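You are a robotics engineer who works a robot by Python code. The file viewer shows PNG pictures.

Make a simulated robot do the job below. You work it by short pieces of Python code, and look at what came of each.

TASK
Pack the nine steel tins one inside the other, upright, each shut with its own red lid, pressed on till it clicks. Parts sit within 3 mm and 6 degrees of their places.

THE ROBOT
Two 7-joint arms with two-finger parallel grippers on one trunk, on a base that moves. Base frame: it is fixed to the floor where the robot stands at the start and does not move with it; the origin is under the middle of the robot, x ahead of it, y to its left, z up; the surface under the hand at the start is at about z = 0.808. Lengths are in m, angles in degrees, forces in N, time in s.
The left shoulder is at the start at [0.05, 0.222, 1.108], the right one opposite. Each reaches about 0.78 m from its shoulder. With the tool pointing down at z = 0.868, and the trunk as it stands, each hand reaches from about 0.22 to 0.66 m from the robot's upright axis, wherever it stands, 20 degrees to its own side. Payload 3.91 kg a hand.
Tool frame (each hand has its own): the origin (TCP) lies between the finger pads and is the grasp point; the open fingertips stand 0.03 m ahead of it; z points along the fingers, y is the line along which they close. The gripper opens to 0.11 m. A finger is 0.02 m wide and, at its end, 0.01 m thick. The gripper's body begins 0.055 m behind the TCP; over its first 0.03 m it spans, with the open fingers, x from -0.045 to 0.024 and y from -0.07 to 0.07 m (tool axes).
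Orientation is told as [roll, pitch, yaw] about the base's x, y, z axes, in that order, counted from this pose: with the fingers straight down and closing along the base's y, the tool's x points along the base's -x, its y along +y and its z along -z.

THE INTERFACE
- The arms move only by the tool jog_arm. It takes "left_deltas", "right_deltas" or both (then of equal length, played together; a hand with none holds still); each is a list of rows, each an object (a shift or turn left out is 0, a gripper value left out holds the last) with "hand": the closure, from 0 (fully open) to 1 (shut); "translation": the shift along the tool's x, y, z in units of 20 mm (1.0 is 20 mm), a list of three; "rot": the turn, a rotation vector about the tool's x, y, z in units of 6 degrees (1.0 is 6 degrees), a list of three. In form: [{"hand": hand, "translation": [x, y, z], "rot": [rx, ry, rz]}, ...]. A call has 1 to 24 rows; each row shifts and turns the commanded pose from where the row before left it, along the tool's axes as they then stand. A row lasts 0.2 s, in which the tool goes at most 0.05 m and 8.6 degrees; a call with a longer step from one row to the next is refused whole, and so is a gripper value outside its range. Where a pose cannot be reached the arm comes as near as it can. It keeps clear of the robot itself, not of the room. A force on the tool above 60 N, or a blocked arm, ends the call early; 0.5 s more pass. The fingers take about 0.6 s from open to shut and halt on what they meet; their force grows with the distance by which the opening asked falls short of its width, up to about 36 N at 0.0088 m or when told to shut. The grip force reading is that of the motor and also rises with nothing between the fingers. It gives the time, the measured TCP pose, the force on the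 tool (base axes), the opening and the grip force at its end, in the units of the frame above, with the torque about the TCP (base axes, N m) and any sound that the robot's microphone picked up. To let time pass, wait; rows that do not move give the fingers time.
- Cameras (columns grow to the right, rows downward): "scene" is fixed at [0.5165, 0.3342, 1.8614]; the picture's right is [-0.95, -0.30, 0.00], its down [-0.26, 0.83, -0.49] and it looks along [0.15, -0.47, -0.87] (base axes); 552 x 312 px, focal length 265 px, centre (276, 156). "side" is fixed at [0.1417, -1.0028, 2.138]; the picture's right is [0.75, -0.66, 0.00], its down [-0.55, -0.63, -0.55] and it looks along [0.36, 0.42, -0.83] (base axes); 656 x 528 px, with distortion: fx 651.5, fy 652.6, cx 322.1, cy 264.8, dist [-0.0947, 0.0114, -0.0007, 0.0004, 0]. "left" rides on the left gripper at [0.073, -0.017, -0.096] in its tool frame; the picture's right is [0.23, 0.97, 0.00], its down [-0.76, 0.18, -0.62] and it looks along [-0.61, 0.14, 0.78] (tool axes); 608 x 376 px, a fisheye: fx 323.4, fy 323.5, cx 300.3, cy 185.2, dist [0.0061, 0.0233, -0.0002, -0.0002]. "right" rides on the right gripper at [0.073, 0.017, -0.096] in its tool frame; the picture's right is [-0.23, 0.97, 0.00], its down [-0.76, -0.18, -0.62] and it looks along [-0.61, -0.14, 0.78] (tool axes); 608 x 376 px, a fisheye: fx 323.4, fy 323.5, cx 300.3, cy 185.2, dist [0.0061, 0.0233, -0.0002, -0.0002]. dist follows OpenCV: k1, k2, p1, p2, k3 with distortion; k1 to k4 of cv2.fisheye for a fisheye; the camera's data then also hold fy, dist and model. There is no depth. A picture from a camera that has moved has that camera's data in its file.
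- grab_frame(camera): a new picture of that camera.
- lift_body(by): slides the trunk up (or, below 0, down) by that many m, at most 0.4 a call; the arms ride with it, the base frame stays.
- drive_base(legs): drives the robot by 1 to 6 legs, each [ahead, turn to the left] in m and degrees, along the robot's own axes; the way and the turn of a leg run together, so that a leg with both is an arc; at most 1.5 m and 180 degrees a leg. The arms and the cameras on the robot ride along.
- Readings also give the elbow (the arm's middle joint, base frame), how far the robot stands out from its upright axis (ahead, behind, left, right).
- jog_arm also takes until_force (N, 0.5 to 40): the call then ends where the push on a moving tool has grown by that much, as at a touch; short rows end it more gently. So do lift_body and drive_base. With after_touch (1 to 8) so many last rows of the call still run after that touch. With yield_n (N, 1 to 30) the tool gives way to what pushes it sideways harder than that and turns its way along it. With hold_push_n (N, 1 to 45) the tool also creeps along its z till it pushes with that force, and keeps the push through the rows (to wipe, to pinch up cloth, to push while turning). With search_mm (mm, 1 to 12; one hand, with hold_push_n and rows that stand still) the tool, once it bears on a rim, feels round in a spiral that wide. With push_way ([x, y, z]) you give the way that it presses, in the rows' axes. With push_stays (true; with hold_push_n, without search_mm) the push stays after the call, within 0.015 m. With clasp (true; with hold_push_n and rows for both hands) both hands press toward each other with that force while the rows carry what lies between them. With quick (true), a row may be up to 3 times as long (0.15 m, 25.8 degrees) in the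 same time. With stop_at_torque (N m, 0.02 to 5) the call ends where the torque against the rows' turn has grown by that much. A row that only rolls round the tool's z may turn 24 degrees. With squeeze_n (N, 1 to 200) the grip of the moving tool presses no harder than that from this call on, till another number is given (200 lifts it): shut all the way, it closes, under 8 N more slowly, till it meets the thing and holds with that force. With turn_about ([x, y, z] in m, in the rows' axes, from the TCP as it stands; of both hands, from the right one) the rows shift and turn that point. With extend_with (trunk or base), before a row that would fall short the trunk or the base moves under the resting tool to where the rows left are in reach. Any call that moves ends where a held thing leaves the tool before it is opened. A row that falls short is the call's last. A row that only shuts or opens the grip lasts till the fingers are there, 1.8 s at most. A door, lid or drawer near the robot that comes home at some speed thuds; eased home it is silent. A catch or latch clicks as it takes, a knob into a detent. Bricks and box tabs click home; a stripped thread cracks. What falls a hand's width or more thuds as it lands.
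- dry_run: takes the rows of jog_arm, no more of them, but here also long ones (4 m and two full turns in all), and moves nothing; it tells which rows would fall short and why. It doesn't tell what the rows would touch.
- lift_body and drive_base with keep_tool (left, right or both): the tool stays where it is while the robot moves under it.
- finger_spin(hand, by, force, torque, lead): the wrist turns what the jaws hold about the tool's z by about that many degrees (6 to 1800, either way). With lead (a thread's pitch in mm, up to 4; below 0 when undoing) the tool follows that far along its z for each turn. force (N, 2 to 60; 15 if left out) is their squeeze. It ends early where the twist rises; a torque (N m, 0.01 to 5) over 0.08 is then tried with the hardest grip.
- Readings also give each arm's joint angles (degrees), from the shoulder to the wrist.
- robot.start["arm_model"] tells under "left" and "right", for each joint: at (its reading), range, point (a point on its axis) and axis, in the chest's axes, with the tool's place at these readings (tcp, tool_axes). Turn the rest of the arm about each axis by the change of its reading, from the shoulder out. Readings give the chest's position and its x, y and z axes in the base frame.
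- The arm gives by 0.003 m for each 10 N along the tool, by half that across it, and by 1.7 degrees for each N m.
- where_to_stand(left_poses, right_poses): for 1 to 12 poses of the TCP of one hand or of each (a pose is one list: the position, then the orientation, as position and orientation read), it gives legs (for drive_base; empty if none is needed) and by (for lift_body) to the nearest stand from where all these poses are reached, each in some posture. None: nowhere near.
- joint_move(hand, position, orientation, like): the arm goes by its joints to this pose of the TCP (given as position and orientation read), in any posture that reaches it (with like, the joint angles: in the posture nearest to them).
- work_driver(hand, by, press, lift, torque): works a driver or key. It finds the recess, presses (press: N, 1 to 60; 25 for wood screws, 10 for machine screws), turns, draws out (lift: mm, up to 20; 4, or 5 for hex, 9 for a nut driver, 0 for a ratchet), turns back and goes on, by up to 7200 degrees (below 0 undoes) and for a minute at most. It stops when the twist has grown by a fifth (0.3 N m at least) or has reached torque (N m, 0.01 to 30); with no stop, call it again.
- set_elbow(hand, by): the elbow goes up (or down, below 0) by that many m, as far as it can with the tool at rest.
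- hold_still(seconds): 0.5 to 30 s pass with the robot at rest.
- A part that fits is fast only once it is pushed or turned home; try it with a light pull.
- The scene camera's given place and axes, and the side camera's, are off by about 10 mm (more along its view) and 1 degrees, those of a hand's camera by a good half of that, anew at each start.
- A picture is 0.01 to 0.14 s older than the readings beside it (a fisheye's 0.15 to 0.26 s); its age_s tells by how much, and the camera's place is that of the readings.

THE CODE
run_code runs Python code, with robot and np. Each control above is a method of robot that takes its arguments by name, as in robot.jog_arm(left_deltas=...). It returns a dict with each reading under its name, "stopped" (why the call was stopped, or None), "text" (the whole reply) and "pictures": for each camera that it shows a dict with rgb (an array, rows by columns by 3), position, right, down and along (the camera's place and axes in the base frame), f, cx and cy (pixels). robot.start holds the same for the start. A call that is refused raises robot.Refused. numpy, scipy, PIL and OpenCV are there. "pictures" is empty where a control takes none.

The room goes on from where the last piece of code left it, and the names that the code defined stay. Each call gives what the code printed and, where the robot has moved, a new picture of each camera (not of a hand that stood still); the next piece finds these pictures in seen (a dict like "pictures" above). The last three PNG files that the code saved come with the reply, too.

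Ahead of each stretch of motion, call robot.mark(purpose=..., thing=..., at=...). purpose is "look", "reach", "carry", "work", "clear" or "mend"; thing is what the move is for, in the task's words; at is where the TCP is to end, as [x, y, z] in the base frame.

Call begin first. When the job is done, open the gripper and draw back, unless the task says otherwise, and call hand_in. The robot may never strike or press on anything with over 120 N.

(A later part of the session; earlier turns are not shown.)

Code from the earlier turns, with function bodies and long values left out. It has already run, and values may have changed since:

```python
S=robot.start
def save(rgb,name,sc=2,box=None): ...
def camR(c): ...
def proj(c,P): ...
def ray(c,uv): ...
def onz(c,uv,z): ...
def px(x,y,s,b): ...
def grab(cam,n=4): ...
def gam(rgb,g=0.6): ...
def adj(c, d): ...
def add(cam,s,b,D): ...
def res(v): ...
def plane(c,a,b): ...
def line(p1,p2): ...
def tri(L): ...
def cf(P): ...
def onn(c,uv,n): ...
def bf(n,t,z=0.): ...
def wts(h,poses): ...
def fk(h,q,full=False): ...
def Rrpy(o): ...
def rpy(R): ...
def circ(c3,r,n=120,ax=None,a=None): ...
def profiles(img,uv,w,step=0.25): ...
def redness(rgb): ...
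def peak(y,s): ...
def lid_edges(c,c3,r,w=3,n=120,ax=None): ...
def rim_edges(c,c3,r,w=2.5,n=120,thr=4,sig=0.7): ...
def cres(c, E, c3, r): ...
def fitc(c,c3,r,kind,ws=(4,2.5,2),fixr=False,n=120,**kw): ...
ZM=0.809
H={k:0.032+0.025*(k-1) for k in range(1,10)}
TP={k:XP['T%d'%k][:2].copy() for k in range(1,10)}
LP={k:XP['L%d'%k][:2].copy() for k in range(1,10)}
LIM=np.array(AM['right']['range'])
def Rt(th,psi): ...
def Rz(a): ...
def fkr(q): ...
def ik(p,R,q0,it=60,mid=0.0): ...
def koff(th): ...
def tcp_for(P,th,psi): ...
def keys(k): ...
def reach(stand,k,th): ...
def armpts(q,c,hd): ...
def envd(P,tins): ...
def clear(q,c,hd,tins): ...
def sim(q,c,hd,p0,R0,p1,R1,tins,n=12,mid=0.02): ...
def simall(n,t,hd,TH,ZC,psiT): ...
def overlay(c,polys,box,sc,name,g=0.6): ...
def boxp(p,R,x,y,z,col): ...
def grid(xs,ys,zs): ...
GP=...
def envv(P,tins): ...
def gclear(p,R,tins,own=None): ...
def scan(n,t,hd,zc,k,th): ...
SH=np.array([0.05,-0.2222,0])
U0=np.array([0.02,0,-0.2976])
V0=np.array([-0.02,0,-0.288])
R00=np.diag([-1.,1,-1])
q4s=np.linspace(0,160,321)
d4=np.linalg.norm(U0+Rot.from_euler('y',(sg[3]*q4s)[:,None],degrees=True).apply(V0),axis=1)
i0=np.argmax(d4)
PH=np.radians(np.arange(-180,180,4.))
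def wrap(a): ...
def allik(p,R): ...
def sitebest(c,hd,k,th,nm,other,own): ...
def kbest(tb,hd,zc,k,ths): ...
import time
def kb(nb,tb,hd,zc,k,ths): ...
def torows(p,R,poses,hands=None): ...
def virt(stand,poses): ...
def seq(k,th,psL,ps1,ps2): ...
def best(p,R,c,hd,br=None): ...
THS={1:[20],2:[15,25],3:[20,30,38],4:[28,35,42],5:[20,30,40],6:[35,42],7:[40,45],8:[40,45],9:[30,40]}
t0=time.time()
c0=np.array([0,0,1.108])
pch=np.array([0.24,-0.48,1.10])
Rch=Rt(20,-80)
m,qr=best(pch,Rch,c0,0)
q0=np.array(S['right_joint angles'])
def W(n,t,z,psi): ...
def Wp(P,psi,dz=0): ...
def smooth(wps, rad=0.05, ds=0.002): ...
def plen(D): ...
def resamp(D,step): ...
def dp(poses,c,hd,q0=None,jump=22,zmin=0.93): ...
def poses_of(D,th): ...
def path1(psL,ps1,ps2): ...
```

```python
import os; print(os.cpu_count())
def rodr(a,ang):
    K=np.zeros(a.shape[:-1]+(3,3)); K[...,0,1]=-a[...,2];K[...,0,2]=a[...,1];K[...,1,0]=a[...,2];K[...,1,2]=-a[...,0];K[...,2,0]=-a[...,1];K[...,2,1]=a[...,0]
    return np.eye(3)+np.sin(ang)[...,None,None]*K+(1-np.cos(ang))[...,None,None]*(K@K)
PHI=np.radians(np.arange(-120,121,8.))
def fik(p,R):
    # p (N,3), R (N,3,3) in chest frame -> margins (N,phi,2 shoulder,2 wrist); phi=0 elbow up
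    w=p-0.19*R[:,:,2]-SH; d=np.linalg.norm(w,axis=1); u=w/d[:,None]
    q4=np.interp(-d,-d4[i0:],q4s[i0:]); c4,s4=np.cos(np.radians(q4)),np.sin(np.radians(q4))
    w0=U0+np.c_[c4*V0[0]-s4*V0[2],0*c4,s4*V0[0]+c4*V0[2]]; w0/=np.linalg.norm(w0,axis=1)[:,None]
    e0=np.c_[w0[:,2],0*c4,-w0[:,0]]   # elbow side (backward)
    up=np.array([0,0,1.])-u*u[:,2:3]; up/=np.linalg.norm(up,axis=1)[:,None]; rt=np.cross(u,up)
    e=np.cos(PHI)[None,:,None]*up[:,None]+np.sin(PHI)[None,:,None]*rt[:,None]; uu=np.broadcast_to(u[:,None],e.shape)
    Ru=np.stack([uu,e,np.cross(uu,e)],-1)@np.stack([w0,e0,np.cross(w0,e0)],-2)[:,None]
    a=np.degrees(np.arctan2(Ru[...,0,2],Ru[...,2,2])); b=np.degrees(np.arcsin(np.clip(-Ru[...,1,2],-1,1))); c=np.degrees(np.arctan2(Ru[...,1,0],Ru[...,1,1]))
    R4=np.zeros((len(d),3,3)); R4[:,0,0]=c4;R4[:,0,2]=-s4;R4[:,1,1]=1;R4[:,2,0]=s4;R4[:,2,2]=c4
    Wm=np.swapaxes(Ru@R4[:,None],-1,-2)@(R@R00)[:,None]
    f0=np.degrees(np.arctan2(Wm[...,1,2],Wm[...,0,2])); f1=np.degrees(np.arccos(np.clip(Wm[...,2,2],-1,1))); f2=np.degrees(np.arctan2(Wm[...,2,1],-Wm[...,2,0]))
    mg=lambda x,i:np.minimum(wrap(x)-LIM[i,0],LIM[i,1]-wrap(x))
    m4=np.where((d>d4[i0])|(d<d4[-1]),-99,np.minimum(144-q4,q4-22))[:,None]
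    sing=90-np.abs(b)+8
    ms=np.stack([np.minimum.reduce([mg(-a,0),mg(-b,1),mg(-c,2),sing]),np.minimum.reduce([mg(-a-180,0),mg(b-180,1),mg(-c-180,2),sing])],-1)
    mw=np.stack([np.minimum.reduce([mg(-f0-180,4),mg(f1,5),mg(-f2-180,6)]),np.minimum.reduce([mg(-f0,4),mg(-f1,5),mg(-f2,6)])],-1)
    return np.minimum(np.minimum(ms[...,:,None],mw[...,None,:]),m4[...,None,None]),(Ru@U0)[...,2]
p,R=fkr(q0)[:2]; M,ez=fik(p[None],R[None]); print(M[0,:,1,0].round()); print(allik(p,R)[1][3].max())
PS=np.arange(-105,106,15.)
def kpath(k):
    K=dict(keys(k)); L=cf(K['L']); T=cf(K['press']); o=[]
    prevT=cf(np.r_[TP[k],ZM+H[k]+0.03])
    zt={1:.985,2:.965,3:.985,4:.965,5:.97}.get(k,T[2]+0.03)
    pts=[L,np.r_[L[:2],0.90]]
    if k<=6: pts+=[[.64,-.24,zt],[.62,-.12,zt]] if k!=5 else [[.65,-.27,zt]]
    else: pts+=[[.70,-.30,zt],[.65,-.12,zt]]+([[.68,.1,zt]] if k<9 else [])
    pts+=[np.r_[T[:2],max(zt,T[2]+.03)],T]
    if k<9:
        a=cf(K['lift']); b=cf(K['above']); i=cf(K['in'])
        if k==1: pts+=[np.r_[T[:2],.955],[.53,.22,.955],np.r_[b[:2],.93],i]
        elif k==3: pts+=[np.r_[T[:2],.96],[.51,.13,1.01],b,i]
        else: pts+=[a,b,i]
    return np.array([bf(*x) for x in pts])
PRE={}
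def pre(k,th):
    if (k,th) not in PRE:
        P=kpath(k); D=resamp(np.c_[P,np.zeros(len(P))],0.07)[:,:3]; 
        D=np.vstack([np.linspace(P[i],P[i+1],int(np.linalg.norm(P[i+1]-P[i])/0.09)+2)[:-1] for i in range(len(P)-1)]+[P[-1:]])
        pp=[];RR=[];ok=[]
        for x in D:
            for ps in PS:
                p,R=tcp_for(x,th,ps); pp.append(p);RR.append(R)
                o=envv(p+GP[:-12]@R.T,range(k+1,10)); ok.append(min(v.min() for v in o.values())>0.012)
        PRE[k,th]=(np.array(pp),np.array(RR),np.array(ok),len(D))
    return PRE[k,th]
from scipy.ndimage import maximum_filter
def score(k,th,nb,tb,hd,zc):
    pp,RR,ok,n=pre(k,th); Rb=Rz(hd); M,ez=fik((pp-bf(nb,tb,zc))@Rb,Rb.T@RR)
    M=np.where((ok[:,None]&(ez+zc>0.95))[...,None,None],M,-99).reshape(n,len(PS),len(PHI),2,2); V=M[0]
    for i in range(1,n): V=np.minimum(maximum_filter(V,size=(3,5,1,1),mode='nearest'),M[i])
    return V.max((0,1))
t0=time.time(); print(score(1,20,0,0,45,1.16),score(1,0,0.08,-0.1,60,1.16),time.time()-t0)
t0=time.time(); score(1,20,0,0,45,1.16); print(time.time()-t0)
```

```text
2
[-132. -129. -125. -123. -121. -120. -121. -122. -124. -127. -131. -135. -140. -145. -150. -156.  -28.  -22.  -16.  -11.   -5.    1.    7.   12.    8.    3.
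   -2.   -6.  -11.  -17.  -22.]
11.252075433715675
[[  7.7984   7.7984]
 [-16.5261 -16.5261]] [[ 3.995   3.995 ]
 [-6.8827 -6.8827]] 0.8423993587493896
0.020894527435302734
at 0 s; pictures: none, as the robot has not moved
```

```python
THS={1:[0,12,20,28],2:[10,20,28],3:[15,27,38],4:[20,30,40],5:[10,25,40],6:[30,37,44],7:[35,40,45],8:[35,40,45],9:[20,35]}
RES={}
def okreach(k,th,nb,tb,hd,zc):
    pp,RR,ok,n=pre(k,th); sh=bf(nb,tb,zc)+Rz(hd)@SH; d=np.linalg.norm(pp-0.19*RR[:,:,2]-sh,axis=1)
    return (ok&(d<0.578)&(d>0.205)).reshape(n,-1).any(1).all()
t0=time.time()
for nb in [0,0.06,0.118]:
  for tb in [-0.22,-0.16,-0.10,-0.04,0.02,0.08]:
    for hd in [10,25,40,55,70,85,100]:
      for zc in [1.04,1.11,1.18,1.24]:
        row=[]
        for k in range(1,10):
            b=[(-99,0),(-99,0)]
            for th in THS[k]:
                if okreach(k,th,nb,tb,hd,zc):
                    s=score(k,th,nb,tb,hd,zc)[:,0]
                    b=[max(b[i],(int(s[i]),th)) for i in range(2)]
            row.append(b)
        RES[nb,tb,hd,zc]=np.array(row)
print(time.time()-t0)
for grp in [[1],[1,2,3],[1,2,3,4,5],[2,3,4,5],[4,5],[6,7],[6,7,8,9],[8,9],list(range(1,10))]:
    for br in range(2):
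        L=sorted(RES,key=lambda s:-RES[s][np.array(grp)-1,br,0].min())[:4]
        print(grp,'AB'[br],[(s,int(RES[s][np.array(grp)-1,br,0].min())) for s in L])
```

```text
85.27912878990173
[1] A [((0, -0.1, 70, 1.04), 19), ((0.06, -0.16, 85, 1.04), 17), ((0, -0.1, 70, 1.11), 16), ((0.06, -0.22, 85, 1.04), 16)]
[1] B [((0.118, -0.16, 100, 1.24), 7), ((0, 0.02, 55, 1.04), 6), ((0.118, -0.1, 100, 1.24), 6), ((0.06, -0.16, 100, 1.18), 5)]
[1, 2, 3] A [((0, -0.1, 70, 1.04), 18), ((0, -0.1, 70, 1.11), 16), ((0.06, -0.22, 85, 1.04), 16), ((0.06, -0.16, 85, 1.04), 15)]
[1, 2, 3] B [((0, 0.02, 55, 1.04), 6), ((0.06, -0.04, 55, 1.04), 5), ((0.06, 0.08, 40, 1.04), 4), ((0.118, -0.16, 100, 1.24), 3)]
[1, 2, 3, 4, 5] A [((0.118, -0.22, 85, 1.18), 10), ((0.118, -0.22, 85, 1.24), 9), ((0.06, -0.16, 70, 1.11), 8), ((0.118, -0.22, 85, 1.11), 8)]
[1, 2, 3, 4, 5] B [((0.06, -0.16, 70, 1.04), 0), ((0.118, -0.04, 55, 1.04), 0), ((0.118, -0.1, 55, 1.04), -1), ((0.118, -0.04, 55, 1.11), -1)]
[2, 3, 4, 5] A [((0.06, -0.1, 25, 1.18), 24), ((0.06, -0.16, 25, 1.11), 21), ((0.118, -0.1, 25, 1.24), 21), ((0.118, -0.04, 10, 1.11), 20)]
[2, 3, 4, 5] B [((0, -0.22, 70, 1.11), 11), ((0, -0.16, 55, 1.04), 10), ((0.06, -0.1, 55, 1.11), 10), ((0, -0.22, 70, 1.04), 9)]
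[4, 5] A [((0.118, -0.22, 25, 1.24), 32), ((0.118, -0.1, 10, 1.18), 32), ((0.06, -0.16, 25, 1.18), 30), ((0.118, -0.22, 25, 1.18), 30)]
[4, 5] B [((0.06, -0.22, 55, 1.11), 19), ((0, -0.16, 55, 1.04), 17), ((0.06, -0.16, 55, 1.11), 17), ((0.06, -0.1, 40, 1.04), 17)]
[6, 7] A [((0.118, -0.22, 85, 1.24), 15), ((0.118, -0.1, 70, 1.18), 15), ((0.118, -0.16, 70, 1.24), 14), ((0.118, -0.16, 85, 1.18), 14)]
[6, 7] B [((0.118, -0.22, 85, 1.24), 8), ((0.118, 0.02, 40, 1.11), 7), ((0.118, 0.02, 40, 1.18), 7), ((0.118, 0.08, 40, 1.04), 7)]
[6, 7, 8, 9] A [((0.118, -0.22, 70, 1.18), 8), ((0.118, -0.16, 55, 1.18), 8), ((0.118, -0.16, 70, 1.11), 7), ((0, -0.22, 10, 1.04), -99)]
[6, 7, 8, 9] B [((0.118, -0.22, 70, 1.18), 3), ((0.118, -0.16, 55, 1.18), -1), ((0.118, -0.16, 70, 1.11), -9), ((0, -0.22, 10, 1.04), -99)]
[8, 9] A [((0.118, -0.22, 55, 1.18), 22), ((0.118, -0.22, 55, 1.11), 19), ((0.118, -0.16, 55, 1.11), 19), ((0.118, -0.22, 40, 1.24), 17)]
[8, 9] B [((0.118, -0.22, 55, 1.18), 15), ((0.118, -0.22, 55, 1.24), 13), ((0.118, -0.16, 55, 1.18), 13), ((0.118, -0.1, 40, 1.11), 12)]
[1, 2, 3, 4, 5, 6, 7, 8, 9] A [((0.118, -0.16, 70, 1.11), 7), ((0, -0.22, 10, 1.04), -99), ((0, -0.22, 10, 1.11), -99), ((0, -0.22, 10, 1.18), -99)]
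[1, 2, 3, 4, 5, 6, 7, 8, 9] B [((0.118, -0.16, 70, 1.11), -9), ((0, -0.22, 10, 1.04), -99), ((0, -0.22, 10, 1.11), -99), ((0, -0.22, 10, 1.18), -99)]
at 0 s; pictures: none, as the robot has not moved
```

```python
for s in RES:
    if s[0]>0 and s[1] in(-0.16,-0.1) and s[2] in (25,40,55,70,85) and s[3] in(1.11,1.18): print(s,' '.join('%3d/%2d'%tuple(x) for x in RES[s][:,0]))
def detail(k,th,nb,tb,hd,zc):
    pp,RR,ok,n=pre(k,th); Rb=Rz(hd); M,ez=fik((pp-bf(nb,tb,zc))@Rb,Rb.T@RR)
    M=np.where((ok[:,None]&(ez+zc>0.95)),M[...,0,0],-99).reshape(n,len(PS),len(PHI))
    print('psi',PS)
    for i in range(n):
        P=pp[i*len(PS)]+RR[i*len(PS)]@koff(th)
        print(cf(P).round(2),' '.join(('%3d@%-4d'%(m.max(),np.degrees(PHI[m.argmax()])) if m.max()>0 else '   .    ') for m in M[i]))
detail(1,20,0.06,-0.16,75,1.11)
```

```text
(0.06, -0.16, 25, 1.11) -99/ 0  21/28  26/38  25/30  28/40 -99/ 0 -99/ 0 -99/ 0  16/35
(0.06, -0.16, 25, 1.18) -99/ 0  18/28  28/38  30/40  30/40 -99/ 0 -99/ 0 -99/ 0  23/35
(0.06, -0.16, 40, 1.11) -99/ 0  13/20  15/27  18/40  16/40 -99/ 0 -99/ 0 -99/ 0  23/35
(0.06, -0.16, 40, 1.18) -99/ 0  19/20  21/27  19/40  19/40 -99/ 0 -99/ 0 -99/ 0  28/35
(0.06, -0.16, 55, 1.11) -99/ 0   5/10   5/15  15/40  21/25 -99/ 0 -99/ 0 -99/ 0  25/35
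(0.06, -0.16, 55, 1.18) -99/ 0   9/20   8/27  15/40  24/25 -99/ 0 -99/ 0 -99/ 0  29/20
(0.06, -0.16, 70, 1.11)  12/12  14/20  15/15   8/40  26/10 -99/ 0 -99/ 0 -99/ 0  27/35
(0.06, -0.16, 70, 1.18)  13/12  14/28  16/15 -99/ 0  27/25  12/44  11/45 -99/ 0  17/35
(0.06, -0.16, 85, 1.11)  14/28  17/28  10/38 -99/ 0  31/25   9/44 -99/ 0 -99/ 0  14/35
(0.06, -0.16, 85, 1.18)  15/28  17/28  15/27 -99/ 0  26/40  13/44 -99/ 0 -99/ 0  14/35
(0.06, -0.1, 25, 1.11) -99/ 0  19/28  26/38  21/40  22/40 -99/ 0 -99/ 0 -99/ 0  21/35
(0.06, -0.1, 25, 1.18) -99/ 0  26/20  31/38  24/40  24/25 -99/ 0 -99/ 0 -99/ 0  23/35
(0.06, -0.1, 40, 1.11) -99/ 0  11/20  10/27  22/40  17/40 -99/ 0 -99/ 0 -99/ 0  23/35
(0.06, -0.1, 40, 1.18) -99/ 0  17/20  15/27  19/40  18/40 -99/ 0 -99/ 0 -99/ 0  29/35
(0.06, -0.1, 55, 1.11)   3/20   5/10   5/15   7/40  22/25 -99/ 0 -99/ 0 -99/ 0  28/20
(0.06, -0.1, 55, 1.18)   6/20   6/10   6/27 -99/ 0  21/25  15/44   9/45 -99/ 0  26/35
(0.06, -0.1, 70, 1.11)  15/28  14/28  16/27 -99/ 0  26/10  15/44  10/45 -99/ 0  14/35
(0.06, -0.1, 70, 1.18)  14/28  14/28  13/27 -99/ 0  27/25  15/44 -99/ 0 -99/ 0  16/35
(0.06, -0.1, 85, 1.11)  11/28  11/28  10/38 -99/ 0  28/40   0/44 -99/ 0 -99/ 0   7/35
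(0.06, -0.1, 85, 1.18)  12/28  11/28  10/38 -99/ 0  18/40   5/44 -99/ 0 -99/ 0  12/35
(0.118, -0.16, 25, 1.11) -99/ 0  15/28  25/38  19/40  25/40 -99/ 0 -99/ 0 -99/ 0  16/35
(0.118, -0.16, 25, 1.18) -99/ 0  17/28  27/38  26/30  27/40 -99/ 0 -99/ 0 -99/ 0  24/35
(0.118, -0.16, 40, 1.11) -99/ 0  12/20  11/38  13/40  10/40 -99/ 0 -99/ 0  10/45  20/35
(0.118, -0.16, 40, 1.18) -99/ 0  15/20  18/38  11/40  17/40 -99/ 0 -99/ 0  16/45  24/35
(0.118, -0.16, 55, 1.11) -99/ 0   0/20   0/38  11/40  15/25 -99/ 0 -99/ 0  19/45  22/35
(0.118, -0.16, 55, 1.18) -99/ 0   5/20   6/38  15/20  13/25   8/44  13/45  12/45  26/20
(0.118, -0.16, 70, 1.11)   7/20   7/28   9/15   8/40  16/40   9/44  16/45   7/45  26/35
(0.118, -0.16, 70, 1.18)   8/20   7/20   8/15  10/30  17/25  13/44  15/35 -99/ 0  21/35
(0.118, -0.16, 85, 1.11)   7/28   7/28  13/15  -5/40  21/40  10/44  13/40 -99/ 0   8/35
(0.118, -0.16, 85, 1.18)   8/28   7/28  10/15 -99/ 0  20/40  14/44  17/45 -99/ 0  17/35
(0.118, -0.1, 25, 1.11) -99/ 0  19/20  23/38  14/20  20/40 -99/ 0 -99/ 0 -99/ 0  17/35
(0.118, -0.1, 25, 1.18) -99/ 0  19/20  25/38  20/40  21/40 -99/ 0 -99/ 0 -99/ 0  21/35
(0.118, -0.1, 40, 1.11) -99/ 0   7/20   5/38  16/30  10/40 -99/ 0 -99/ 0  17/45  20/35
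(0.118, -0.1, 40, 1.18) -99/ 0   8/20  13/38  14/30  12/40   8/44 -99/ 0 -99/ 0  24/35
(0.118, -0.1, 55, 1.11)  -2/28  -2/20  -1/15   9/40  14/25  10/37  17/45 -99/ 0  24/20
(0.118, -0.1, 55, 1.18)   3/20   0/20   4/38  12/30  13/10   9/37  15/35 -99/ 0  22/20
(0.118, -0.1, 70, 1.11)   5/28   5/28   7/27   2/40  16/40  12/44  17/45 -99/ 0  19/35
(0.118, -0.1, 70, 1.18)   6/28   5/28   7/15 -99/ 0  17/40  15/37  15/45 -99/ 0  17/35
(0.118, -0.1, 85, 1.11)   0/28   0/28   9/15 -99/ 0  17/40   4/44  10/45 -99/ 0   5/35
(0.118, -0.1, 85, 1.18)   1/28   0/28  12/15 -99/ 0  18/40  10/44 -99/ 0 -99/ 0  11/35
psi [-105.  -90.  -75.  -60.  -45.  -30.  -15.    0.   15.   30.   45.   60.   75.   90.  105.]
[ 0.78 -0.35  0.82]  24@-88   27@-96   28@-88   28@-88   27@-88   25@-88   22@-88   16@-80   13@-80    2@119   13@-80   16@-88    4@-104    .        .    
[ 0.78 -0.35  0.9 ]  26@-64   29@-64   31@-64   31@-64   30@-64   29@-64   24@-72   22@-72   16@-72   10@-80    0@-96    8@-104   0@-119    .        .    
[ 0.73 -0.31  0.93]  40@-64   41@-64   41@-72   41@-72   40@-72   38@-72   35@-72   32@-72   29@-72   25@-72   21@-72   14@-72   10@-80    4@-80    1@-88 
[ 0.69 -0.28  0.96]  47@-72   42@-80   38@-88   35@-88   33@-88   33@-80   34@-72   34@-64   31@-64   27@-64   24@-64   21@-64   16@-64    7@-56     .    
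[ 0.64 -0.24  0.98]  34@-88   30@-96   26@-96   23@-96   21@-96   21@-88   22@-88   24@-72   27@-64   27@-64   23@-56   21@-56   13@-56    6@-40    0@-80 
[ 0.63 -0.18  0.98]  31@-88   27@-96   23@-104  20@-104  17@-104  16@-104  16@-96   17@-88   19@-80   23@-64   27@-56   28@-56   19@-48   12@-40    6@-32 
[ 0.62 -0.12  0.98]  31@-88   26@-96   22@-104  18@-104  15@-112  13@-104  12@-104  13@-96   14@-88   17@-80   21@-64   25@-56   25@-48   17@-40   11@-32 
[ 0.62 -0.04  0.98]  32@-48   30@-40   28@-96   25@-96   21@-104  18@-104  16@-104  15@-96   16@-88   17@-80   20@-72   24@-64   28@-56   26@-40   20@-32 
[0.63 0.05 0.98]  32@-40   29@-32   28@-32   26@-32   24@-32   23@-32   23@-32   23@-32   22@-88   23@-80   25@-72   28@-64   32@-56   35@-48   30@-40 
[0.63 0.13 0.98]  32@-48   29@-48   27@-40   25@-40   23@-40   23@-32   23@-32   23@-32   24@-32   26@-32   26@-40   29@-40   32@-40   34@-48   35@-40 
[0.63 0.21 0.98]  22@-48   28@-48   28@-56   27@-48   24@-48   23@-40   23@-40   22@-40   23@-40   24@-40   26@-40   29@-40   32@-40   33@-48   33@-48 
[0.64 0.3  0.98]    .        .        .      15@-96   27@-80   26@-56   26@-48   24@-48   26@88    26@88    27@-48   30@-48   32@-48   35@-56   32@-48 
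[0.64 0.3  0.91]    .        .       5@-119  19@-104  28@-64   26@-56   27@80    31@80    27@80    25@104   26@112   29@-56   32@-56   34@-64   33@-56 
[0.64 0.3  0.84]    .        .       2@-119  18@-119  29@-64     .        .        .        .        .        .        .        .        .        .    
[0.64 0.3  0.9 ]    .        .       5@-119  20@-104  28@-64   27@-56   28@80    30@80      .        .        .        .        .        .        .    
[0.64 0.3  0.96]    .        .       2@-119  18@-96   29@-56   26@-56   24@-48   27@80    27@88    26@-48   28@-48   29@-48   32@-56   35@-56   31@-56 
[0.58 0.26 0.96]  23@-48   27@-56   23@-56   22@-48   19@-48   16@80    21@80    20@88    21@88    19@104   20@-40   23@-40   25@-40   26@-48   29@-48 
[0.53 0.22 0.96]  20@-48   17@-48   15@-40   14@-40   12@-40   14@80    15@80    16@88    18@88    14@104   15@-32   17@112   20@112   20@-32   23@-40 
[0.53 0.14 0.95]  19@-40   16@-40   13@-40   11@-32   10@-32   11@-32   11@-32   11@-32   12@-32   14@104   15@-32   17@-32   19@-32   23@-32   26@-32 
[0.52 0.06 0.94]  19@-32   18@-32   16@-32   14@-32   12@-32   11@-32    7@-32    5@-119   3@-119   3@-112   4@-104   6@-96    9@-88   13@-80   17@-56 
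[ 0.52 -0.02  0.93]  17@-48   13@-48   10@-119   6@-119   2@-119    .        .        .        .        .        .       0@-96    3@-88    7@-80   11@-24 
[ 0.52 -0.02  0.85]  18@-64   14@-64   10@-64    6@-72    3@-80     .        .        .        .        .        .       0@-104    .        .        .
at 0 s; pictures: none, as the robot has not moved
```

```python
PHI=np.radians(np.arange(0,165,7.)); RES2={}
THS={1:[0,12,20,28],2:[15,28],3:[15,27,38],4:[25,33,40],5:[25,40],6:[37,44],7:[40,45],8:[45],9:[35]}
t0=time.time()
for nb in [0,0.06,0.118]:
  for tb in [-0.16,-0.10,-0.04,0.02,0.08,0.14]:
    for hd in [-5,10,20,30,40,50,60,70]:
      for zc in [1.11,1.17,1.23]:
        row=[]
        for k in range(1,10):
            b=[(-99,0),(-99,0)]
            for th in THS[k]:
                if okreach(k,th,nb,tb,hd,zc):
                    s=score(k,th,nb,tb,hd,zc)[:,0]
                    b=[max(b[i],(int(s[i]),th)) for i in range(2)]
            row.append(b)
        RES2[nb,tb,hd,zc]=np.array(row)
print(time.time()-t0)
for grp in [[1],[1,2,3],[1,2,3,4,5],[2,3,4,5],[6],[7],[6,7],[6,7,8,9],[8,9]]:
    L=sorted(RES2,key=lambda s:-RES2[s][np.array(grp)-1,0,0].min())[:7]
    print(grp,[(s,int(RES2[s][np.array(grp)-1,0,0].min()),int(RES2[s][grp[0]-1,0,1])) for s in L])
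```

```text
35.91505575180054
[1] [((0.06, 0.08, 20, 1.17), 16, 20), ((0.06, 0.08, 20, 1.11), 15, 20), ((0.118, 0.08, 10, 1.17), 14, 12), ((0.06, 0.14, 10, 1.11), 12, 28), ((0.118, 0.08, 10, 1.11), 12, 12), ((0.06, 0.02, 30, 1.17), 11, 20), ((0.06, 0.14, 20, 1.17), 11, 28)]
[1, 2, 3] [((0.06, 0.08, 20, 1.11), 14, 20), ((0.118, 0.08, 10, 1.17), 14, 12), ((0.118, 0.08, 10, 1.11), 12, 12), ((0.06, 0.02, 30, 1.17), 11, 20), ((0.118, 0.14, 10, 1.11), 11, 12), ((0.06, 0.02, 40, 1.23), 10, 20), ((0.06, 0.08, 20, 1.17), 10, 20)]
[1, 2, 3, 4, 5] [((0.118, 0.02, 20, 1.11), 10, 12), ((0.118, 0.02, 30, 1.11), 5, 20), ((0.118, -0.04, 30, 1.11), 4, 12), ((0.118, -0.16, 60, 1.17), 2, 20), ((0.118, -0.1, 50, 1.23), 2, 12), ((0.118, -0.04, 40, 1.11), 2, 20), ((0.118, -0.04, 40, 1.17), 2, 20)]
[2, 3, 4, 5] [((0.06, -0.16, 30, 1.23), 23, 28), ((0.06, -0.16, 40, 1.23), 23, 15), ((0.06, -0.1, 20, 1.17), 23, 28), ((0.06, -0.16, 30, 1.17), 22, 28), ((0.06, -0.16, 30, 1.11), 20, 28), ((0.06, -0.1, 20, 1.11), 20, 28), ((0.06, -0.1, 30, 1.17), 20, 15)]
[6] [((0.118, 0.08, 20, 1.23), 25, 44), ((0.118, -0.04, 30, 1.23), 23, 44), ((0.118, 0.02, 20, 1.23), 23, 44), ((0.118, 0.08, 20, 1.17), 23, 44), ((0.06, -0.04, 50, 1.23), 22, 44), ((0.06, 0.02, 40, 1.17), 22, 44), ((0.118, -0.1, 40, 1.23), 22, 44)]
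[7] [((0.118, -0.1, 50, 1.23), 21, 45), ((0.118, -0.04, 40, 1.23), 21, 45), ((0.118, -0.16, 60, 1.23), 19, 45), ((0.118, -0.04, 40, 1.17), 19, 45), ((0.118, -0.04, 30, 1.23), 18, 45), ((0.118, -0.04, 50, 1.23), 18, 45), ((0.118, 0.02, 30, 1.17), 18, 45)]
[6, 7] [((0.118, -0.04, 40, 1.23), 21, 44), ((0.118, -0.04, 30, 1.23), 18, 44), ((0.118, 0.02, 30, 1.17), 18, 44), ((0.118, -0.16, 60, 1.23), 17, 44), ((0.118, -0.1, 40, 1.23), 17, 44), ((0.118, -0.1, 50, 1.23), 17, 44), ((0.118, -0.1, 60, 1.23), 17, 44)]
[6, 7, 8, 9] [((0.118, -0.16, 60, 1.17), 4, 44), ((0.118, -0.1, 50, 1.11), 2, 44), ((0.118, -0.16, 70, 1.11), -15, 44), ((0, -0.16, -5, 1.11), -99, 0), ((0, -0.16, -5, 1.17), -99, 0), ((0, -0.16, -5, 1.23), -99, 0), ((0, -0.16, 10, 1.11), -99, 0)]
[8, 9] [((0.118, -0.16, 40, 1.17), 14, 45), ((0.118, -0.16, 30, 1.17), 10, 45), ((0.118, -0.16, 40, 1.11), 9, 45), ((0.118, -0.16, 40, 1.23), 9, 45), ((0.118, -0.16, 50, 1.17), 9, 45), ((0.118, -0.1, 30, 1.11), 9, 45), ((0.118, -0.16, 30, 1.23), 6, 45)]
at 0 s; pictures: none, as the robot has not moved
```

```python
THS={1:[12,16,20,24],2:[15,22,28],3:[20,27,35],4:[35,40,44],5:[25,33,40],6:[40,44],7:[42,45],8:[45],9:[35]}
for nb,tb,hd,zc in [(nb,tb,hd,zc) for nb in (0.10,0.118) for tb in (0.02,0.05,0.08) for hd in (8,14,20,27) for zc in (1.11,1.17)]:
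    row=[max([(int(score(k,th,nb,tb,hd,zc)[0,0]),th) for th in THS[k] if okreach(k,th,nb,tb,hd,zc)]+[(-99,0)]) for k in range(1,8)]
    print((nb,tb,hd,zc),' '.join('%3d/%2d'%x for x in row))
detail(1,15,0.118,0.05,15,1.13)
```

```text
(0.1, 0.02, 8, 1.11) -99/ 0  20/15  25/35 -99/ 0  25/40 -99/ 0 -99/ 0
(0.1, 0.02, 8, 1.17) -99/ 0  24/22  23/35 -99/ 0  26/40 -99/ 0 -99/ 0
(0.1, 0.02, 14, 1.11)   6/24  19/22  25/35   8/44  20/40 -99/ 0 -99/ 0
(0.1, 0.02, 14, 1.17) -99/ 0  22/22  25/35 -99/ 0  24/40 -99/ 0 -99/ 0
(0.1, 0.02, 20, 1.11)  12/24  15/22  22/35  11/44  15/40 -99/ 0 -99/ 0
(0.1, 0.02, 20, 1.17)  12/24  17/22  24/27 -99/ 0  23/40 -99/ 0 -99/ 0
(0.1, 0.02, 27, 1.11)   7/16  10/22  16/35   9/44  14/40 -99/ 0 -99/ 0
(0.1, 0.02, 27, 1.17)   7/12  12/22  18/35 -99/ 0  20/40  21/44 -99/ 0
(0.1, 0.05, 8, 1.11)   4/24  18/22  25/35 -99/ 0  23/40 -99/ 0 -99/ 0
(0.1, 0.05, 8, 1.17) -99/ 0  23/22  20/35 -99/ 0  24/40 -99/ 0 -99/ 0
(0.1, 0.05, 14, 1.11)  13/24  18/22  24/35 -99/ 0  17/33 -99/ 0 -99/ 0
(0.1, 0.05, 14, 1.17)  13/24  21/22  24/35 -99/ 0  23/40 -99/ 0 -99/ 0
(0.1, 0.05, 20, 1.11)   9/20  14/22  20/35 -99/ 0  17/40 -99/ 0 -99/ 0
(0.1, 0.05, 20, 1.17)  12/12  16/22  21/27 -99/ 0  23/40  14/44 -99/ 0
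(0.1, 0.05, 27, 1.11)   6/20  10/22  15/35 -99/ 0  14/40  18/44 -99/ 0
(0.1, 0.05, 27, 1.17)   6/16  12/22  16/27 -99/ 0  17/40  22/44 -99/ 0
(0.1, 0.08, 8, 1.11)  14/24  18/22  24/35 -99/ 0  21/33 -99/ 0 -99/ 0
(0.1, 0.08, 8, 1.17)  12/24  22/22  14/35 -99/ 0  23/40 -99/ 0 -99/ 0
(0.1, 0.08, 14, 1.11)  13/16  17/22  21/35 -99/ 0  15/40 -99/ 0 -99/ 0
(0.1, 0.08, 14, 1.17)  14/16  20/22  19/35 -99/ 0  23/40   9/44 -99/ 0
(0.1, 0.08, 20, 1.11)   9/20  14/22  16/35 -99/ 0  15/40  11/44 -99/ 0
(0.1, 0.08, 20, 1.17)   9/20  16/22  18/27 -99/ 0  22/40  25/44 -99/ 0
(0.1, 0.08, 27, 1.11)   4/16   8/22  11/35 -99/ 0   9/40  19/44 -99/ 0
(0.1, 0.08, 27, 1.17)   4/24  12/22  16/27 -99/ 0  17/40  21/44 -99/ 0
(0.118, 0.02, 8, 1.11) -99/ 0  19/22  24/35  15/44  24/33 -99/ 0 -99/ 0
(0.118, 0.02, 8, 1.17) -99/ 0  23/22  24/35 -99/ 0  27/33 -99/ 0 -99/ 0
(0.118, 0.02, 14, 1.11)   9/24  18/22  24/35  19/44  19/33 -99/ 0 -99/ 0
(0.118, 0.02, 14, 1.17)   5/24  18/22  24/35 -99/ 0  22/40 -99/ 0 -99/ 0
(0.118, 0.02, 20, 1.11)  10/12  13/22  21/35  20/44  16/40 -99/ 0 -99/ 0
(0.118, 0.02, 20, 1.17)  10/12  13/22  21/27   7/44  21/40  13/44 -99/ 0
(0.118, 0.02, 27, 1.11)   6/16   8/22  15/35  18/44  15/40  16/44 -99/ 0
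(0.118, 0.02, 27, 1.17)   5/20   9/22  16/27 -99/ 0  18/40  20/44  17/45
(0.118, 0.05, 8, 1.11)   6/24  19/22  23/35 -99/ 0  22/33 -99/ 0 -99/ 0
(0.118, 0.05, 8, 1.17)   3/24  22/22  22/35 -99/ 0  24/40 -99/ 0 -99/ 0
(0.118, 0.05, 14, 1.11)  11/16  17/22  22/35 -99/ 0  16/40 -99/ 0 -99/ 0
(0.118, 0.05, 14, 1.17)  11/16  17/22  25/27 -99/ 0  23/40   7/44 -99/ 0
(0.118, 0.05, 20, 1.11)   7/12  12/22  18/35 -99/ 0  16/40   9/44 -99/ 0
(0.118, 0.05, 20, 1.17)   8/12  12/22  18/27 -99/ 0  22/40  24/44 -99/ 0
(0.118, 0.05, 27, 1.11)   5/24   8/22  12/35 -99/ 0  11/40  17/44  14/45
(0.118, 0.05, 27, 1.17)   4/24   8/22  16/27 -99/ 0  17/40  21/44   7/45
(0.118, 0.08, 8, 1.11)  12/24  18/22  24/35 -99/ 0  19/40 -99/ 0 -99/ 0
(0.118, 0.08, 8, 1.17)  11/24  21/22  22/35 -99/ 0  23/40 -99/ 0 -99/ 0
(0.118, 0.08, 14, 1.11)  11/16  16/22  19/35 -99/ 0  15/40 -99/ 0 -99/ 0
(0.118, 0.08, 14, 1.17)  10/16  16/22  22/27 -99/ 0  23/40  20/44 -99/ 0
(0.118, 0.08, 20, 1.11)   6/20  12/22  14/35 -99/ 0  14/40  20/44 -99/ 0
(0.118, 0.08, 20, 1.17)   6/20  12/22  18/27 -99/ 0  21/40  23/44 -99/ 0
(0.118, 0.08, 27, 1.11)   3/24   7/22   9/27 -99/ 0   8/40  17/44  10/45
(0.118, 0.08, 27, 1.17)   4/24   8/22  13/27 -99/ 0  16/40  19/44 -99/ 0
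psi [-105.  -90.  -75.  -60.  -45.  -30.  -15.    0.   15.   30.   45.   60.   75.   90.  105.]
[ 0.78 -0.35  0.82]  24@63    29@98    29@105   31@112   30@119   33@119   33@119   32@119   32@119   26@112   18@63     7@49      .        .        .    
[ 0.78 -0.35  0.9 ]  28@77    25@77    22@105   22@112   24@112   23@119   25@119   25@119   25@119   23@119   23@112   14@70     0@49      .        .    
[ 0.73 -0.31  0.93]  19@84    17@84    14@105   17@105   17@112   20@112   21@112   20@112   20@112   19@112   19@112   17@112   16@105   18@84    19@84  
[ 0.69 -0.28  0.96]  11@91    12@91    10@98    11@105   15@105   17@105   18@105   18@112   19@112   18@112   17@112   15@105   13@105   12@105   11@98  
[ 0.64 -0.24  0.98]   1@98     4@98     2@0      5@105    9@105   11@105   11@112   13@112   15@112   15@112   14@112   12@112   11@0     12@0     10@0   
[ 0.63 -0.18  0.98]   9@84     7@91    10@91     8@98     8@98    10@105   14@105   15@105   16@105   15@105   16@105   15@105   13@105   12@105   10@105 
[ 0.62 -0.12  0.98]  14@77    12@77    14@84    17@84    15@91    16@91    12@98    15@105   14@105   14@112   14@112   14@112   14@105   15@105   15@91  
[ 0.62 -0.04  0.98]  10@63    20@70    20@70    20@77    24@77    23@77    23@84    23@84    23@84    23@98    22@98    22@98    23@98    25@84    28@84  
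[0.63 0.05 0.98]   9@49    17@63    23@63    24@70    27@70    28@70    29@77    31@77    30@77    31@84    32@84    35@84    37@84    35@84    32@84  
[0.63 0.13 0.98]  10@42    18@56    23@56    26@63    30@63    29@63    33@70    34@70    36@77    39@77    40@77    39@77    39@77    39@77    37@77  
[0.63 0.21 0.98]  14@42    21@49    23@56    27@56    28@56    31@63    33@63    35@70    39@70    38@70    40@77    41@77    41@77    39@77    36@70  
[0.64 0.3  0.98]    .        .        .       7@49    16@77    20@77    24@77    27@77    30@77    32@84    34@84    35@84    34@84    33@84    26@63  
[0.64 0.3  0.91]    .        .        .      12@77    17@91    21@91    25@91    28@91    31@91    33@91    35@91    35@91    35@91    34@91    29@63  
[0.64 0.3  0.84]    .        .        .       8@56    16@91      .        .        .        .        .        .        .        .        .        .    
[0.64 0.3  0.9 ]    .        .        .      12@77    17@91    21@91    25@91    28@91    31@91      .        .        .        .        .        .    
[0.64 0.3  0.96]    .        .        .      10@63    17@84    21@84    25@84    28@84    31@84    33@84    34@84    35@84    35@84    33@84    28@63  
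[0.58 0.26 0.96]   9@35    16@49    21@63    24@63    26@63    29@63    31@70    35@70    38@70    40@70    42@77    44@77    44@77    44@77    41@77  
[0.53 0.22 0.96]   2@21     9@35    18@42    25@49    31@56    32@63    36@63    35@63    39@70    38@70    38@70    38@77    40@77    43@77    44@77  
[0.53 0.14 0.95]   5@91     6@35    14@42    21@49    31@63    30@63    27@63    25@63    23@63    22@63    23@63    24@63    26@70    29@70    32@77  
[0.52 0.06 0.94]   5@91     2@42    10@49    20@56    19@56    16@56    13@56    11@56    10@56    10@63    11@63    13@70    15@70    18@70    21@77  
[ 0.52 -0.02  0.93]   1@98     1@49    10@63    10@63     7@63     4@63     2@63     1@70     1@70     2@77     3@84     6@84     8@84    11@84    14@84  
[ 0.52 -0.02  0.85]   2@70      .       9@98    11@63     9@63     6@63     4@63     3@70     3@70     4@77     5@77     7@77    10@77      .      16@77
at 0 s; pictures: none, as the robot has not moved
```

```python
ST1=(0.112,0.025,18,1.108); c1=bf(ST1[0],ST1[1],ST1[3]); print(c1)
p,R=tcp_for(np.r_[LP[1],0.817+0.11],20,-35)
pch=Rz(18).T@(p-c1)+c0; Rch=Rz(18).T@R
Q,M,el=allik(pch-c0,Rch.T.T)
for b in range(4):
    for j in range(len(PH)):
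        if M[b,j]>12 and Q[b,j,5]>0 and Q[b,j,1]<90 and Q[b,j,4]<0: print(Q[b,j].round(),M[b,j].round(),(el[j]+c0).round(2))
m,qr=best(pch,Rch,c0,0); print(pch,rpy(Rch),m,qr)
for s in np.linspace(0,1,11):
    q=q0+s*(qr-q0); p,R,pts,_=fkr(q); print(round(s,1),cf(p+c0),R[:,2].round(2),'el',cf(pts[3]+c0),clear(q,c0,0,range(1,10)))
```

```text
[0.1148 0.0009 1.108 ]
[  88.   89.  -82.   77. -104.   81.   41.] 34.0 [ 0.07 -0.52  1.11]
[  22.   87.  -13.   77. -107.   83.   41.] 32.0 [ 0.07 -0.52  1.1 ]
[  17.   85.   -4.   77. -110.   86.   40.] 29.0 [ 0.08 -0.52  1.09]
[  16.   82.   -0.   77. -114.   88.   39.] 27.0 [ 0.08 -0.52  1.08]
[  16.   80.    3.   77. -117.   90.   38.] 25.0 [ 0.08 -0.52  1.06]
[  17.   78.    5.   77. -120.   93.   37.] 22.0 [ 0.09 -0.51  1.05]
[  18.   75.    7.   77. -123.   95.   35.] 20.0 [ 0.09 -0.51  1.04]
[  19.   73.    9.   77. -126.   97.   34.] 18.0 [ 0.1  -0.51  1.03]
[  21.   70.   11.   77. -129.   99.   32.] 16.0 [ 0.1  -0.5   1.02]
[  22.   68.   13.   77. -133.  101.   31.] 14.0 [ 0.11 -0.5   1.01]
[  23.   65.   15.   77. -136.  102.   29.] 13.0 [ 0.12 -0.49  1.01]
[ 0.3885 -0.6509  0.9606] [  0.  20. 127.] 17.347316146978642 [  19.2252   72.6527    8.9815   77.3372 -126.1323   96.7633   33.8005]
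0.0 [ 0.3855 -0.2258  1.2172] [ 0. -0. -1.] el [ 0.1836 -0.4078  1.31  ] (np.float64(0.2817595558604551), 'body', 'cabR')
0.1 [ 0.4104 -0.2708  1.2157] [ 0.11  0.   -0.99] el [ 0.177  -0.4301  1.2881] (np.float64(0.27655652792070745), 'fore', 'cabR')
0.2 [ 0.4314 -0.3176  1.2086] [ 0.19 -0.01 -0.98] el [ 0.1719 -0.4495  1.2637] (np.float64(0.2392970421862513), 'body', 'cabR')
0.3 [ 0.4487 -0.3642  1.1952] [ 0.25 -0.04 -0.97] el [ 0.1684 -0.4656  1.2371] (np.float64(0.2147832413660288), 'body', 'cabR')
0.4 [ 0.4628 -0.4089  1.1754] [ 0.3  -0.07 -0.95] el [ 0.1669 -0.4783  1.2088] (np.float64(0.22612904296059705), 'body', 'cabR')
0.5 [ 0.4742 -0.4498  1.1492] [ 0.32 -0.1  -0.94] el [ 0.1674 -0.4873  1.1793] (np.float64(0.231797866679734), 'body', 'cabR')
0.6 [ 0.4836 -0.4854  1.1174] [ 0.32 -0.14 -0.94] el [ 0.1701 -0.4926  1.1492] (np.float64(0.23265063078118695), 'cam', 'cabR')
0.7 [ 0.4919 -0.5144  1.0812] [ 0.31 -0.18 -0.93] el [ 0.1749 -0.494   1.119 ] (np.float64(0.24293271428268678), 'cam', 'cabR')
0.8 [ 0.4997 -0.5359  1.0419] [ 0.28 -0.21 -0.94] el [ 0.1819 -0.4916  1.0893] (np.float64(0.2536488570854637), 'body', 'counter')
0.9 [ 0.5077 -0.5494  1.0012] [ 0.25 -0.24 -0.94] el [ 0.1907 -0.4854  1.0606] (np.float64(0.217709315323794), 'body', 'counter')
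1.0 [ 0.5166 -0.5547  0.9606] [ 0.21 -0.27 -0.94] el [ 0.2014 -0.4755  1.0335] (np.float64(0.18191849840011431), 'body', 'counter')
at 0 s; pictures: none, as the robot has not moved
```

```python
def fl(x): return [float(v) for v in x]
LAST={}
def show(r,h='right'):
    LAST['r']=r
    print('t',r.get('time'),'stopped',r['stopped'],'| p',r[h+'_position'],'o',r[h+'_orientation'],'F',r[h+'_contact_force'],'T',r[h+'_ft_torque'],'gap',r[h+'_finger_gap'],r[h+'_gripper_force'],'q',r[h+'_joint angles'],'el',r[h+'_elbow'],'chest',r['chest position'])
    for k,v in r.items():
        if k not in S and k not in('pictures',): print('   ',k,':',v)
p1,R1=tcp_for(np.r_[LP[1],0.817+0.11],20,-35)
robot.mark(purpose='reach',thing='lid of the smallest tin',at=fl(p1))
r=robot.joint_move(hand='right',position=fl(pch),orientation=fl(rpy(Rch)),like=fl(qr)); show(r); print(r['text'])
```

```text
t 4.0 stopped None | p [0.3886, -0.6507, 0.9588] o [-0.2, 19.9, 127.0] F [0.7, 0.4, 0.4] T [-0.02, -0.01, -0.06] gap 0.1101 0.1 q [18.0, 75.1, 7.2, 77.2, -122.7, 94.7, 35.0] el [0.0934, -0.5112, 1.0432] chest [0.0009, -0.0001, 1.1068]
time: 4.0
left_position: [0.4022, -0.0304, 1.1704]
left_orientation: [0.0, 0.0, 0.2]
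left_contact_force: [-0.1, 0.5, 0.5]
left_ft_torque: [0.01, 0.02, 0.01]
left_finger_gap: 0.1101
left_gripper_force: 0.1
left_joint angles: [113.7, 2.3, -71.3, 70.1, 107.5, -115.3, 75.8]
left_elbow: [0.3188, 0.2157, 1.2322]
right_position: [0.3886, -0.6507, 0.9588]
right_orientation: [-0.2, 19.9, 127.0]
right_contact_force: [0.7, 0.4, 0.4]
right_ft_torque: [-0.02, -0.01, -0.06]
right_finger_gap: 0.1101
right_gripper_force: 0.1
right_joint angles: [18.0, 75.1, 7.2, 77.2, -122.7, 94.7, 35.0]
right_elbow: [0.0934, -0.5112, 1.0432]
trunk travel left (down, up): [-0.35, 0.132]
robot x, y, heading: [-0.0018, -0.0041, -0.1]
stands out: [0.452, 0.293, 0.293, 0.71]
chest position: [0.0009, -0.0001, 1.1068]
chest axes: [[1.0, 0.0, -0.0001], [0.0, 1.0, 0.0001], [0.0001, -0.0001, 1.0]]
at 4 s; pictures: scene, right, side
```

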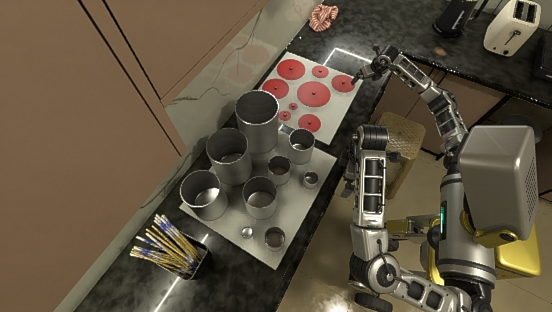

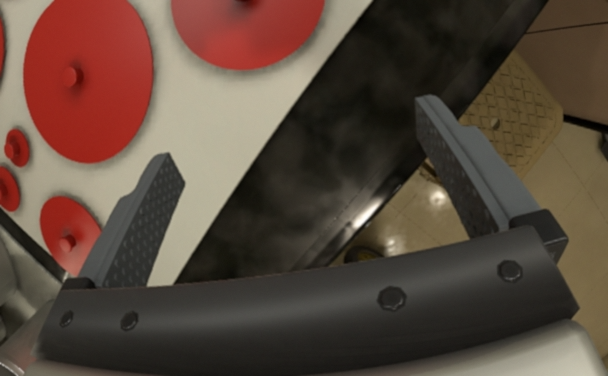

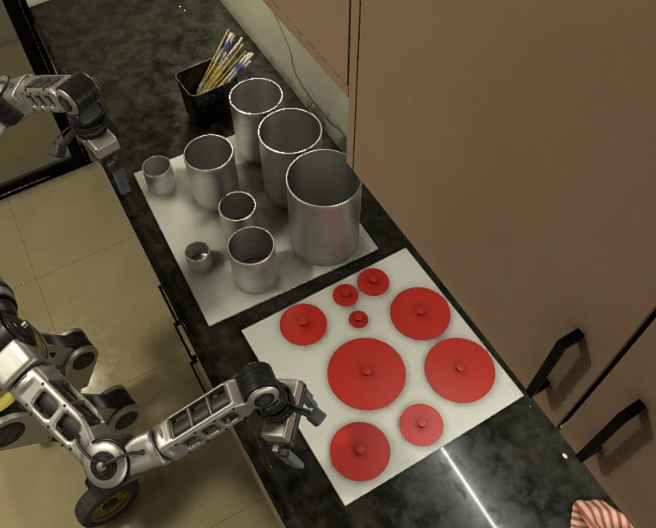

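```python
VIEWS=[]
def snap(tag,cam='right',n=3):
    v=grab(cam,n); r=LAST['r']; v['tag']=tag; v['cam']=cam
    if cam in('left','right'):
        v['tcp']=np.array(r[cam+'_position']); v['Rt']=Rrpy(r[cam+'_orientation']); v['q']=np.array(r[cam+'_joint angles']); v['gap']=r[cam+'_finger_gap']
        v['chest']=np.array(r['chest position']); v['cax']=np.array(r['chest axes'])
    VIEWS.append(v); return v
v=snap('ready'); print(v['Rt'].T@(v['position']-v['tcp']),camR(v)@v['Rt'])
r=robot.grab_frame(camera='right'); print(r['text'])
F1={c:grab(c,5) for c in ['scene','side']}
def cur(h='right'): r=LAST['r']; return np.array(r[h+'_position']),Rrpy(r[h+'_orientation'])
pL=np.array([0.33,0.33,1.08]); RLf=Rrpy([0,-25,-55])
def virt(stand,poses,left=True,frm=None):
    nb,tb,hd,zc=stand; c=bf(nb,tb,zc)
    cc,hh=(c0,0) if frm is None else frm
    P=[(Rz(hh-hd)@(p-c)+cc,Rz(hh-hd)@R) for p,R in poses]; kw={}
    if left: kw['left_deltas']=torows(*cur('left'),[(pL,RLf)]*len(P))
    return robot.dry_run(right_deltas=torows(*cur(),P),**kw)['text']
def route(k,th,psL,psm,ps1,ps2):
    K=dict(keys(k)); P=kpath(k); i=[j for j in range(len(P)) if np.allclose(P[j],K['press'],atol=2e-4)][0]
    ps=[psL,psL]+[psm]*(i-3)+[ps1,ps1]
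    if k<9: m=len(P)-i-1; ps+=list(np.linspace(ps1,ps2,m-1))+[ps2]
    return [tcp_for(x,th,a) for x,a in zip(P,ps)]
for a in [(1,20,-35,-35,-45,-60),(1,20,-35,-10,-45,-45),(1,20,-35,0,-45,60),(2,22,-20,-10,-50,30),(2,22,-20,10,50,30),(3,30,-10,0,20,0),(4,42,-45,-10,0,-20),(5,35,-20,-10,0,15)]:
    print(a,virt(ST1,route(*a)))
```

```text
[ 0.0728  0.0191 -0.0964] [[-0.2284  0.9736  0.0008]
 [-0.7615 -0.1782 -0.6232]
 [-0.6065 -0.143   0.7821]]
taken
(1, 20, -35, -35, -45, -60) every row is in reach
(1, 20, -35, -10, -45, -45) every row is in reach
(1, 20, -35, 0, -45, 60) every row is in reach
(2, 22, -20, -10, -50, 30) every row is in reach
(2, 22, -20, 10, 50, 30) every row is in reach
(3, 30, -10, 0, 20, 0) every row is in reach
(4, 42, -45, -10, 0, -20) right hand would fall short: row 4 (row 4: joint 4 at its end (1 is at the shoulder); short by 0.021 m and 0.0 degrees; another posture of the arm reaches the last pose; with extend_with the robot looks for a place from which the rows are in reach)
(5, 35, -20, -10, 0, 15) every row is in reach
at 4 s; pictures: scene, side
```

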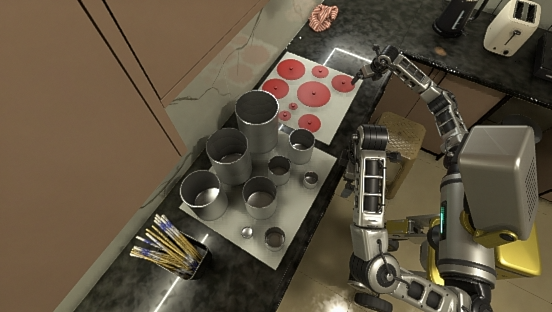

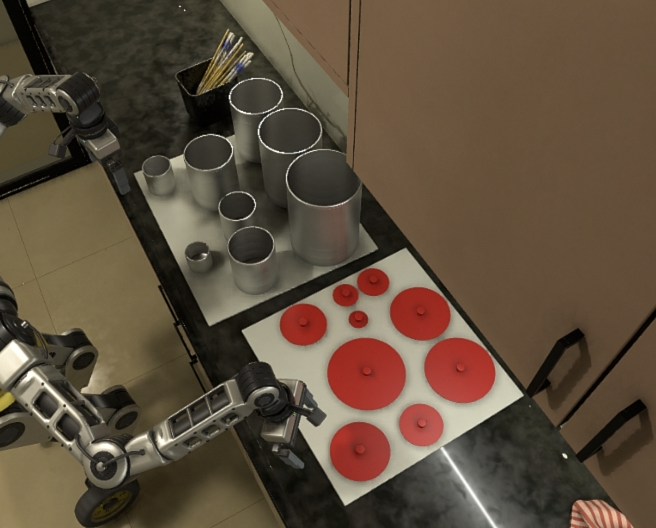

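```python
robot.mark(purpose='reach',thing='lid of the smallest tin',at=fl(p1))
r=robot.drive_base(legs=[[0.115,0],[0,18]]); show(r); print(r['text'])
v=snap('overL1'); vl=snap('left1','left')
```

```text
t 9.4 stopped stopped in leg 1: the robot was blocked (the scanner: something stands in the base's way); the commanded pose is now the measured one | p [0.4943, -0.6501, 0.961] o [-0.2, 19.9, 127.1] F [0.5, 0.8, 0.4] T [0.01, -0.01, 0.0] gap 0.1101 0.0 q [18.0, 75.2, 7.2, 77.2, -122.7, 94.7, 34.9] el [0.1967, -0.511, 1.0453] chest [0.1065, 0.0006, 1.1072]
    stops so far : 1
    stopped in leg 1 : the robot was blocked (the scanner: something stands in the base's way); the commanded pose is now the measured one
time: 9.4
left_position: [0.5082, -0.03, 1.1702]
left_orientation: [0.0, 0.0, 0.2]
left_contact_force: [0.1, 0.2, 0.0]
left_ft_torque: [-0.02, 0.01, -0.03]
left_finger_gap: 0.1101
left_gripper_force: 0.0
left_joint angles: [113.7, 2.3, -71.3, 70.1, 107.5, -115.3, 75.8]
left_elbow: [0.4233, 0.2173, 1.2335]
right_position: [0.4943, -0.6501, 0.961]
right_orientation: [-0.2, 19.9, 127.1]
right_contact_force: [0.5, 0.8, 0.4]
right_ft_torque: [0.01, -0.01, 0.0]
right_finger_gap: 0.1101
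right_gripper_force: 0.0
right_joint angles: [18.0, 75.2, 7.2, 77.2, -122.7, 94.7, 34.9]
right_elbow: [0.1967, -0.511, 1.0453]
trunk travel left (down, up): [-0.349, 0.133]
robot x, y, heading: [0.1089, 0.0007, 0.3]
stands out: [0.452, 0.293, 0.293, 0.71]
chest position: [0.1065, 0.0006, 1.1072]
chest axes: [[1.0, 0.0, 0.0], [0.0, 1.0, 0.0], [0.0, 0.0, 1.0]]
stops so far: 1
stopped in leg 1: the robot was blocked (the scanner: something stands in the base's way); the commanded pose is now the measured one
at 9 s; pictures: scene, right, left, side
```

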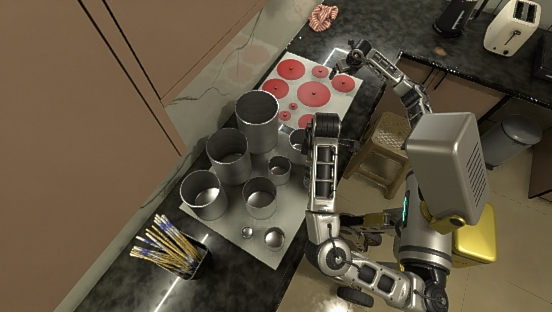

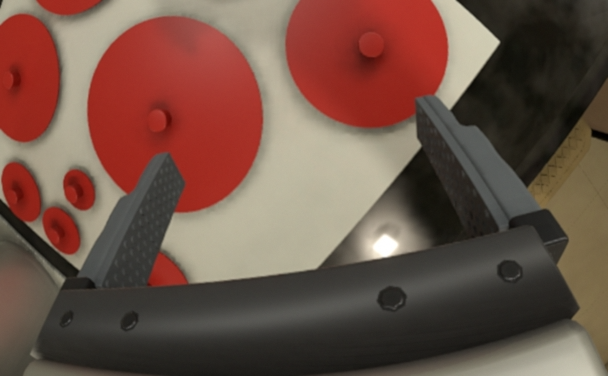

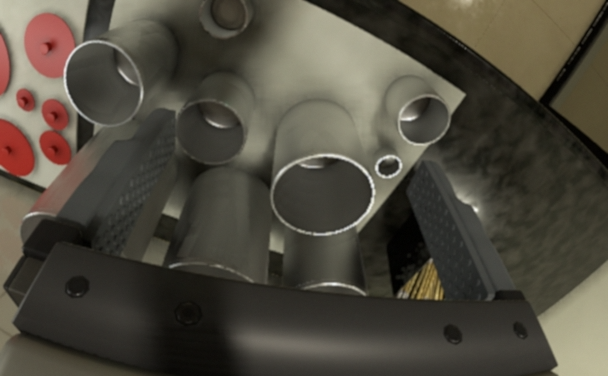

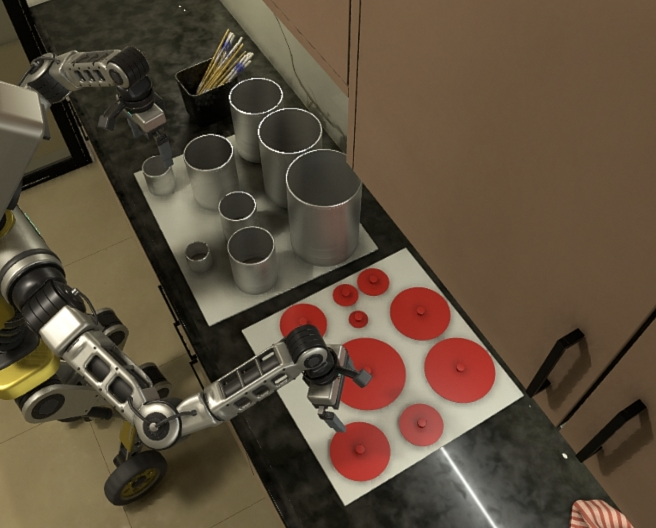

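```python
VIEWS[-2]['tag']='stop1'
for hd in (17,19,21): print(hd,[max([(int(score(k,th,0.104,0.023,hd,1.108)[0,0]),th) for th in THS[k] if okreach(k,th,0.104,0.023,hd,1.108)]+[(-99,0)]) for k in range(1,6)])
robot.mark(purpose='reach',thing='lid of the smallest tin',at=fl(p1))
r=robot.drive_base(legs=[[0,19]]); show(r); print(r['robot x, y, heading'],r['chest axes'])
v=snap('overL1'); vl=snap('left2','left')
```

```text
17 [(12, 24), (17, 22), (23, 35), (11, 44), (17, 40)]
19 [(12, 24), (15, 22), (22, 35), (12, 44), (15, 40)]
21 [(11, 20), (15, 22), (21, 35), (12, 44), (15, 40)]
t 11.0 stopped None | p [0.688, -0.4864, 0.9598] o [-0.2, 19.9, 146.4] F [-0.6, -0.6, 0.2] T [0.0, -0.01, 0.02] gap 0.1101 0.1 q [17.8, 75.2, 7.3, 77.2, -122.6, 94.7, 35.0] el [0.3645, -0.4507, 1.0453] chest [0.1064, 0.0003, 1.1072]
    stops so far : 1
[0.1025, -0.0008, 19.5] [[0.9435, 0.3315, 0.0002], [-0.3315, 0.9435, 0.0003], [0.0, -0.0003, 1.0]]
at 11 s; pictures: scene, right, left, side
```

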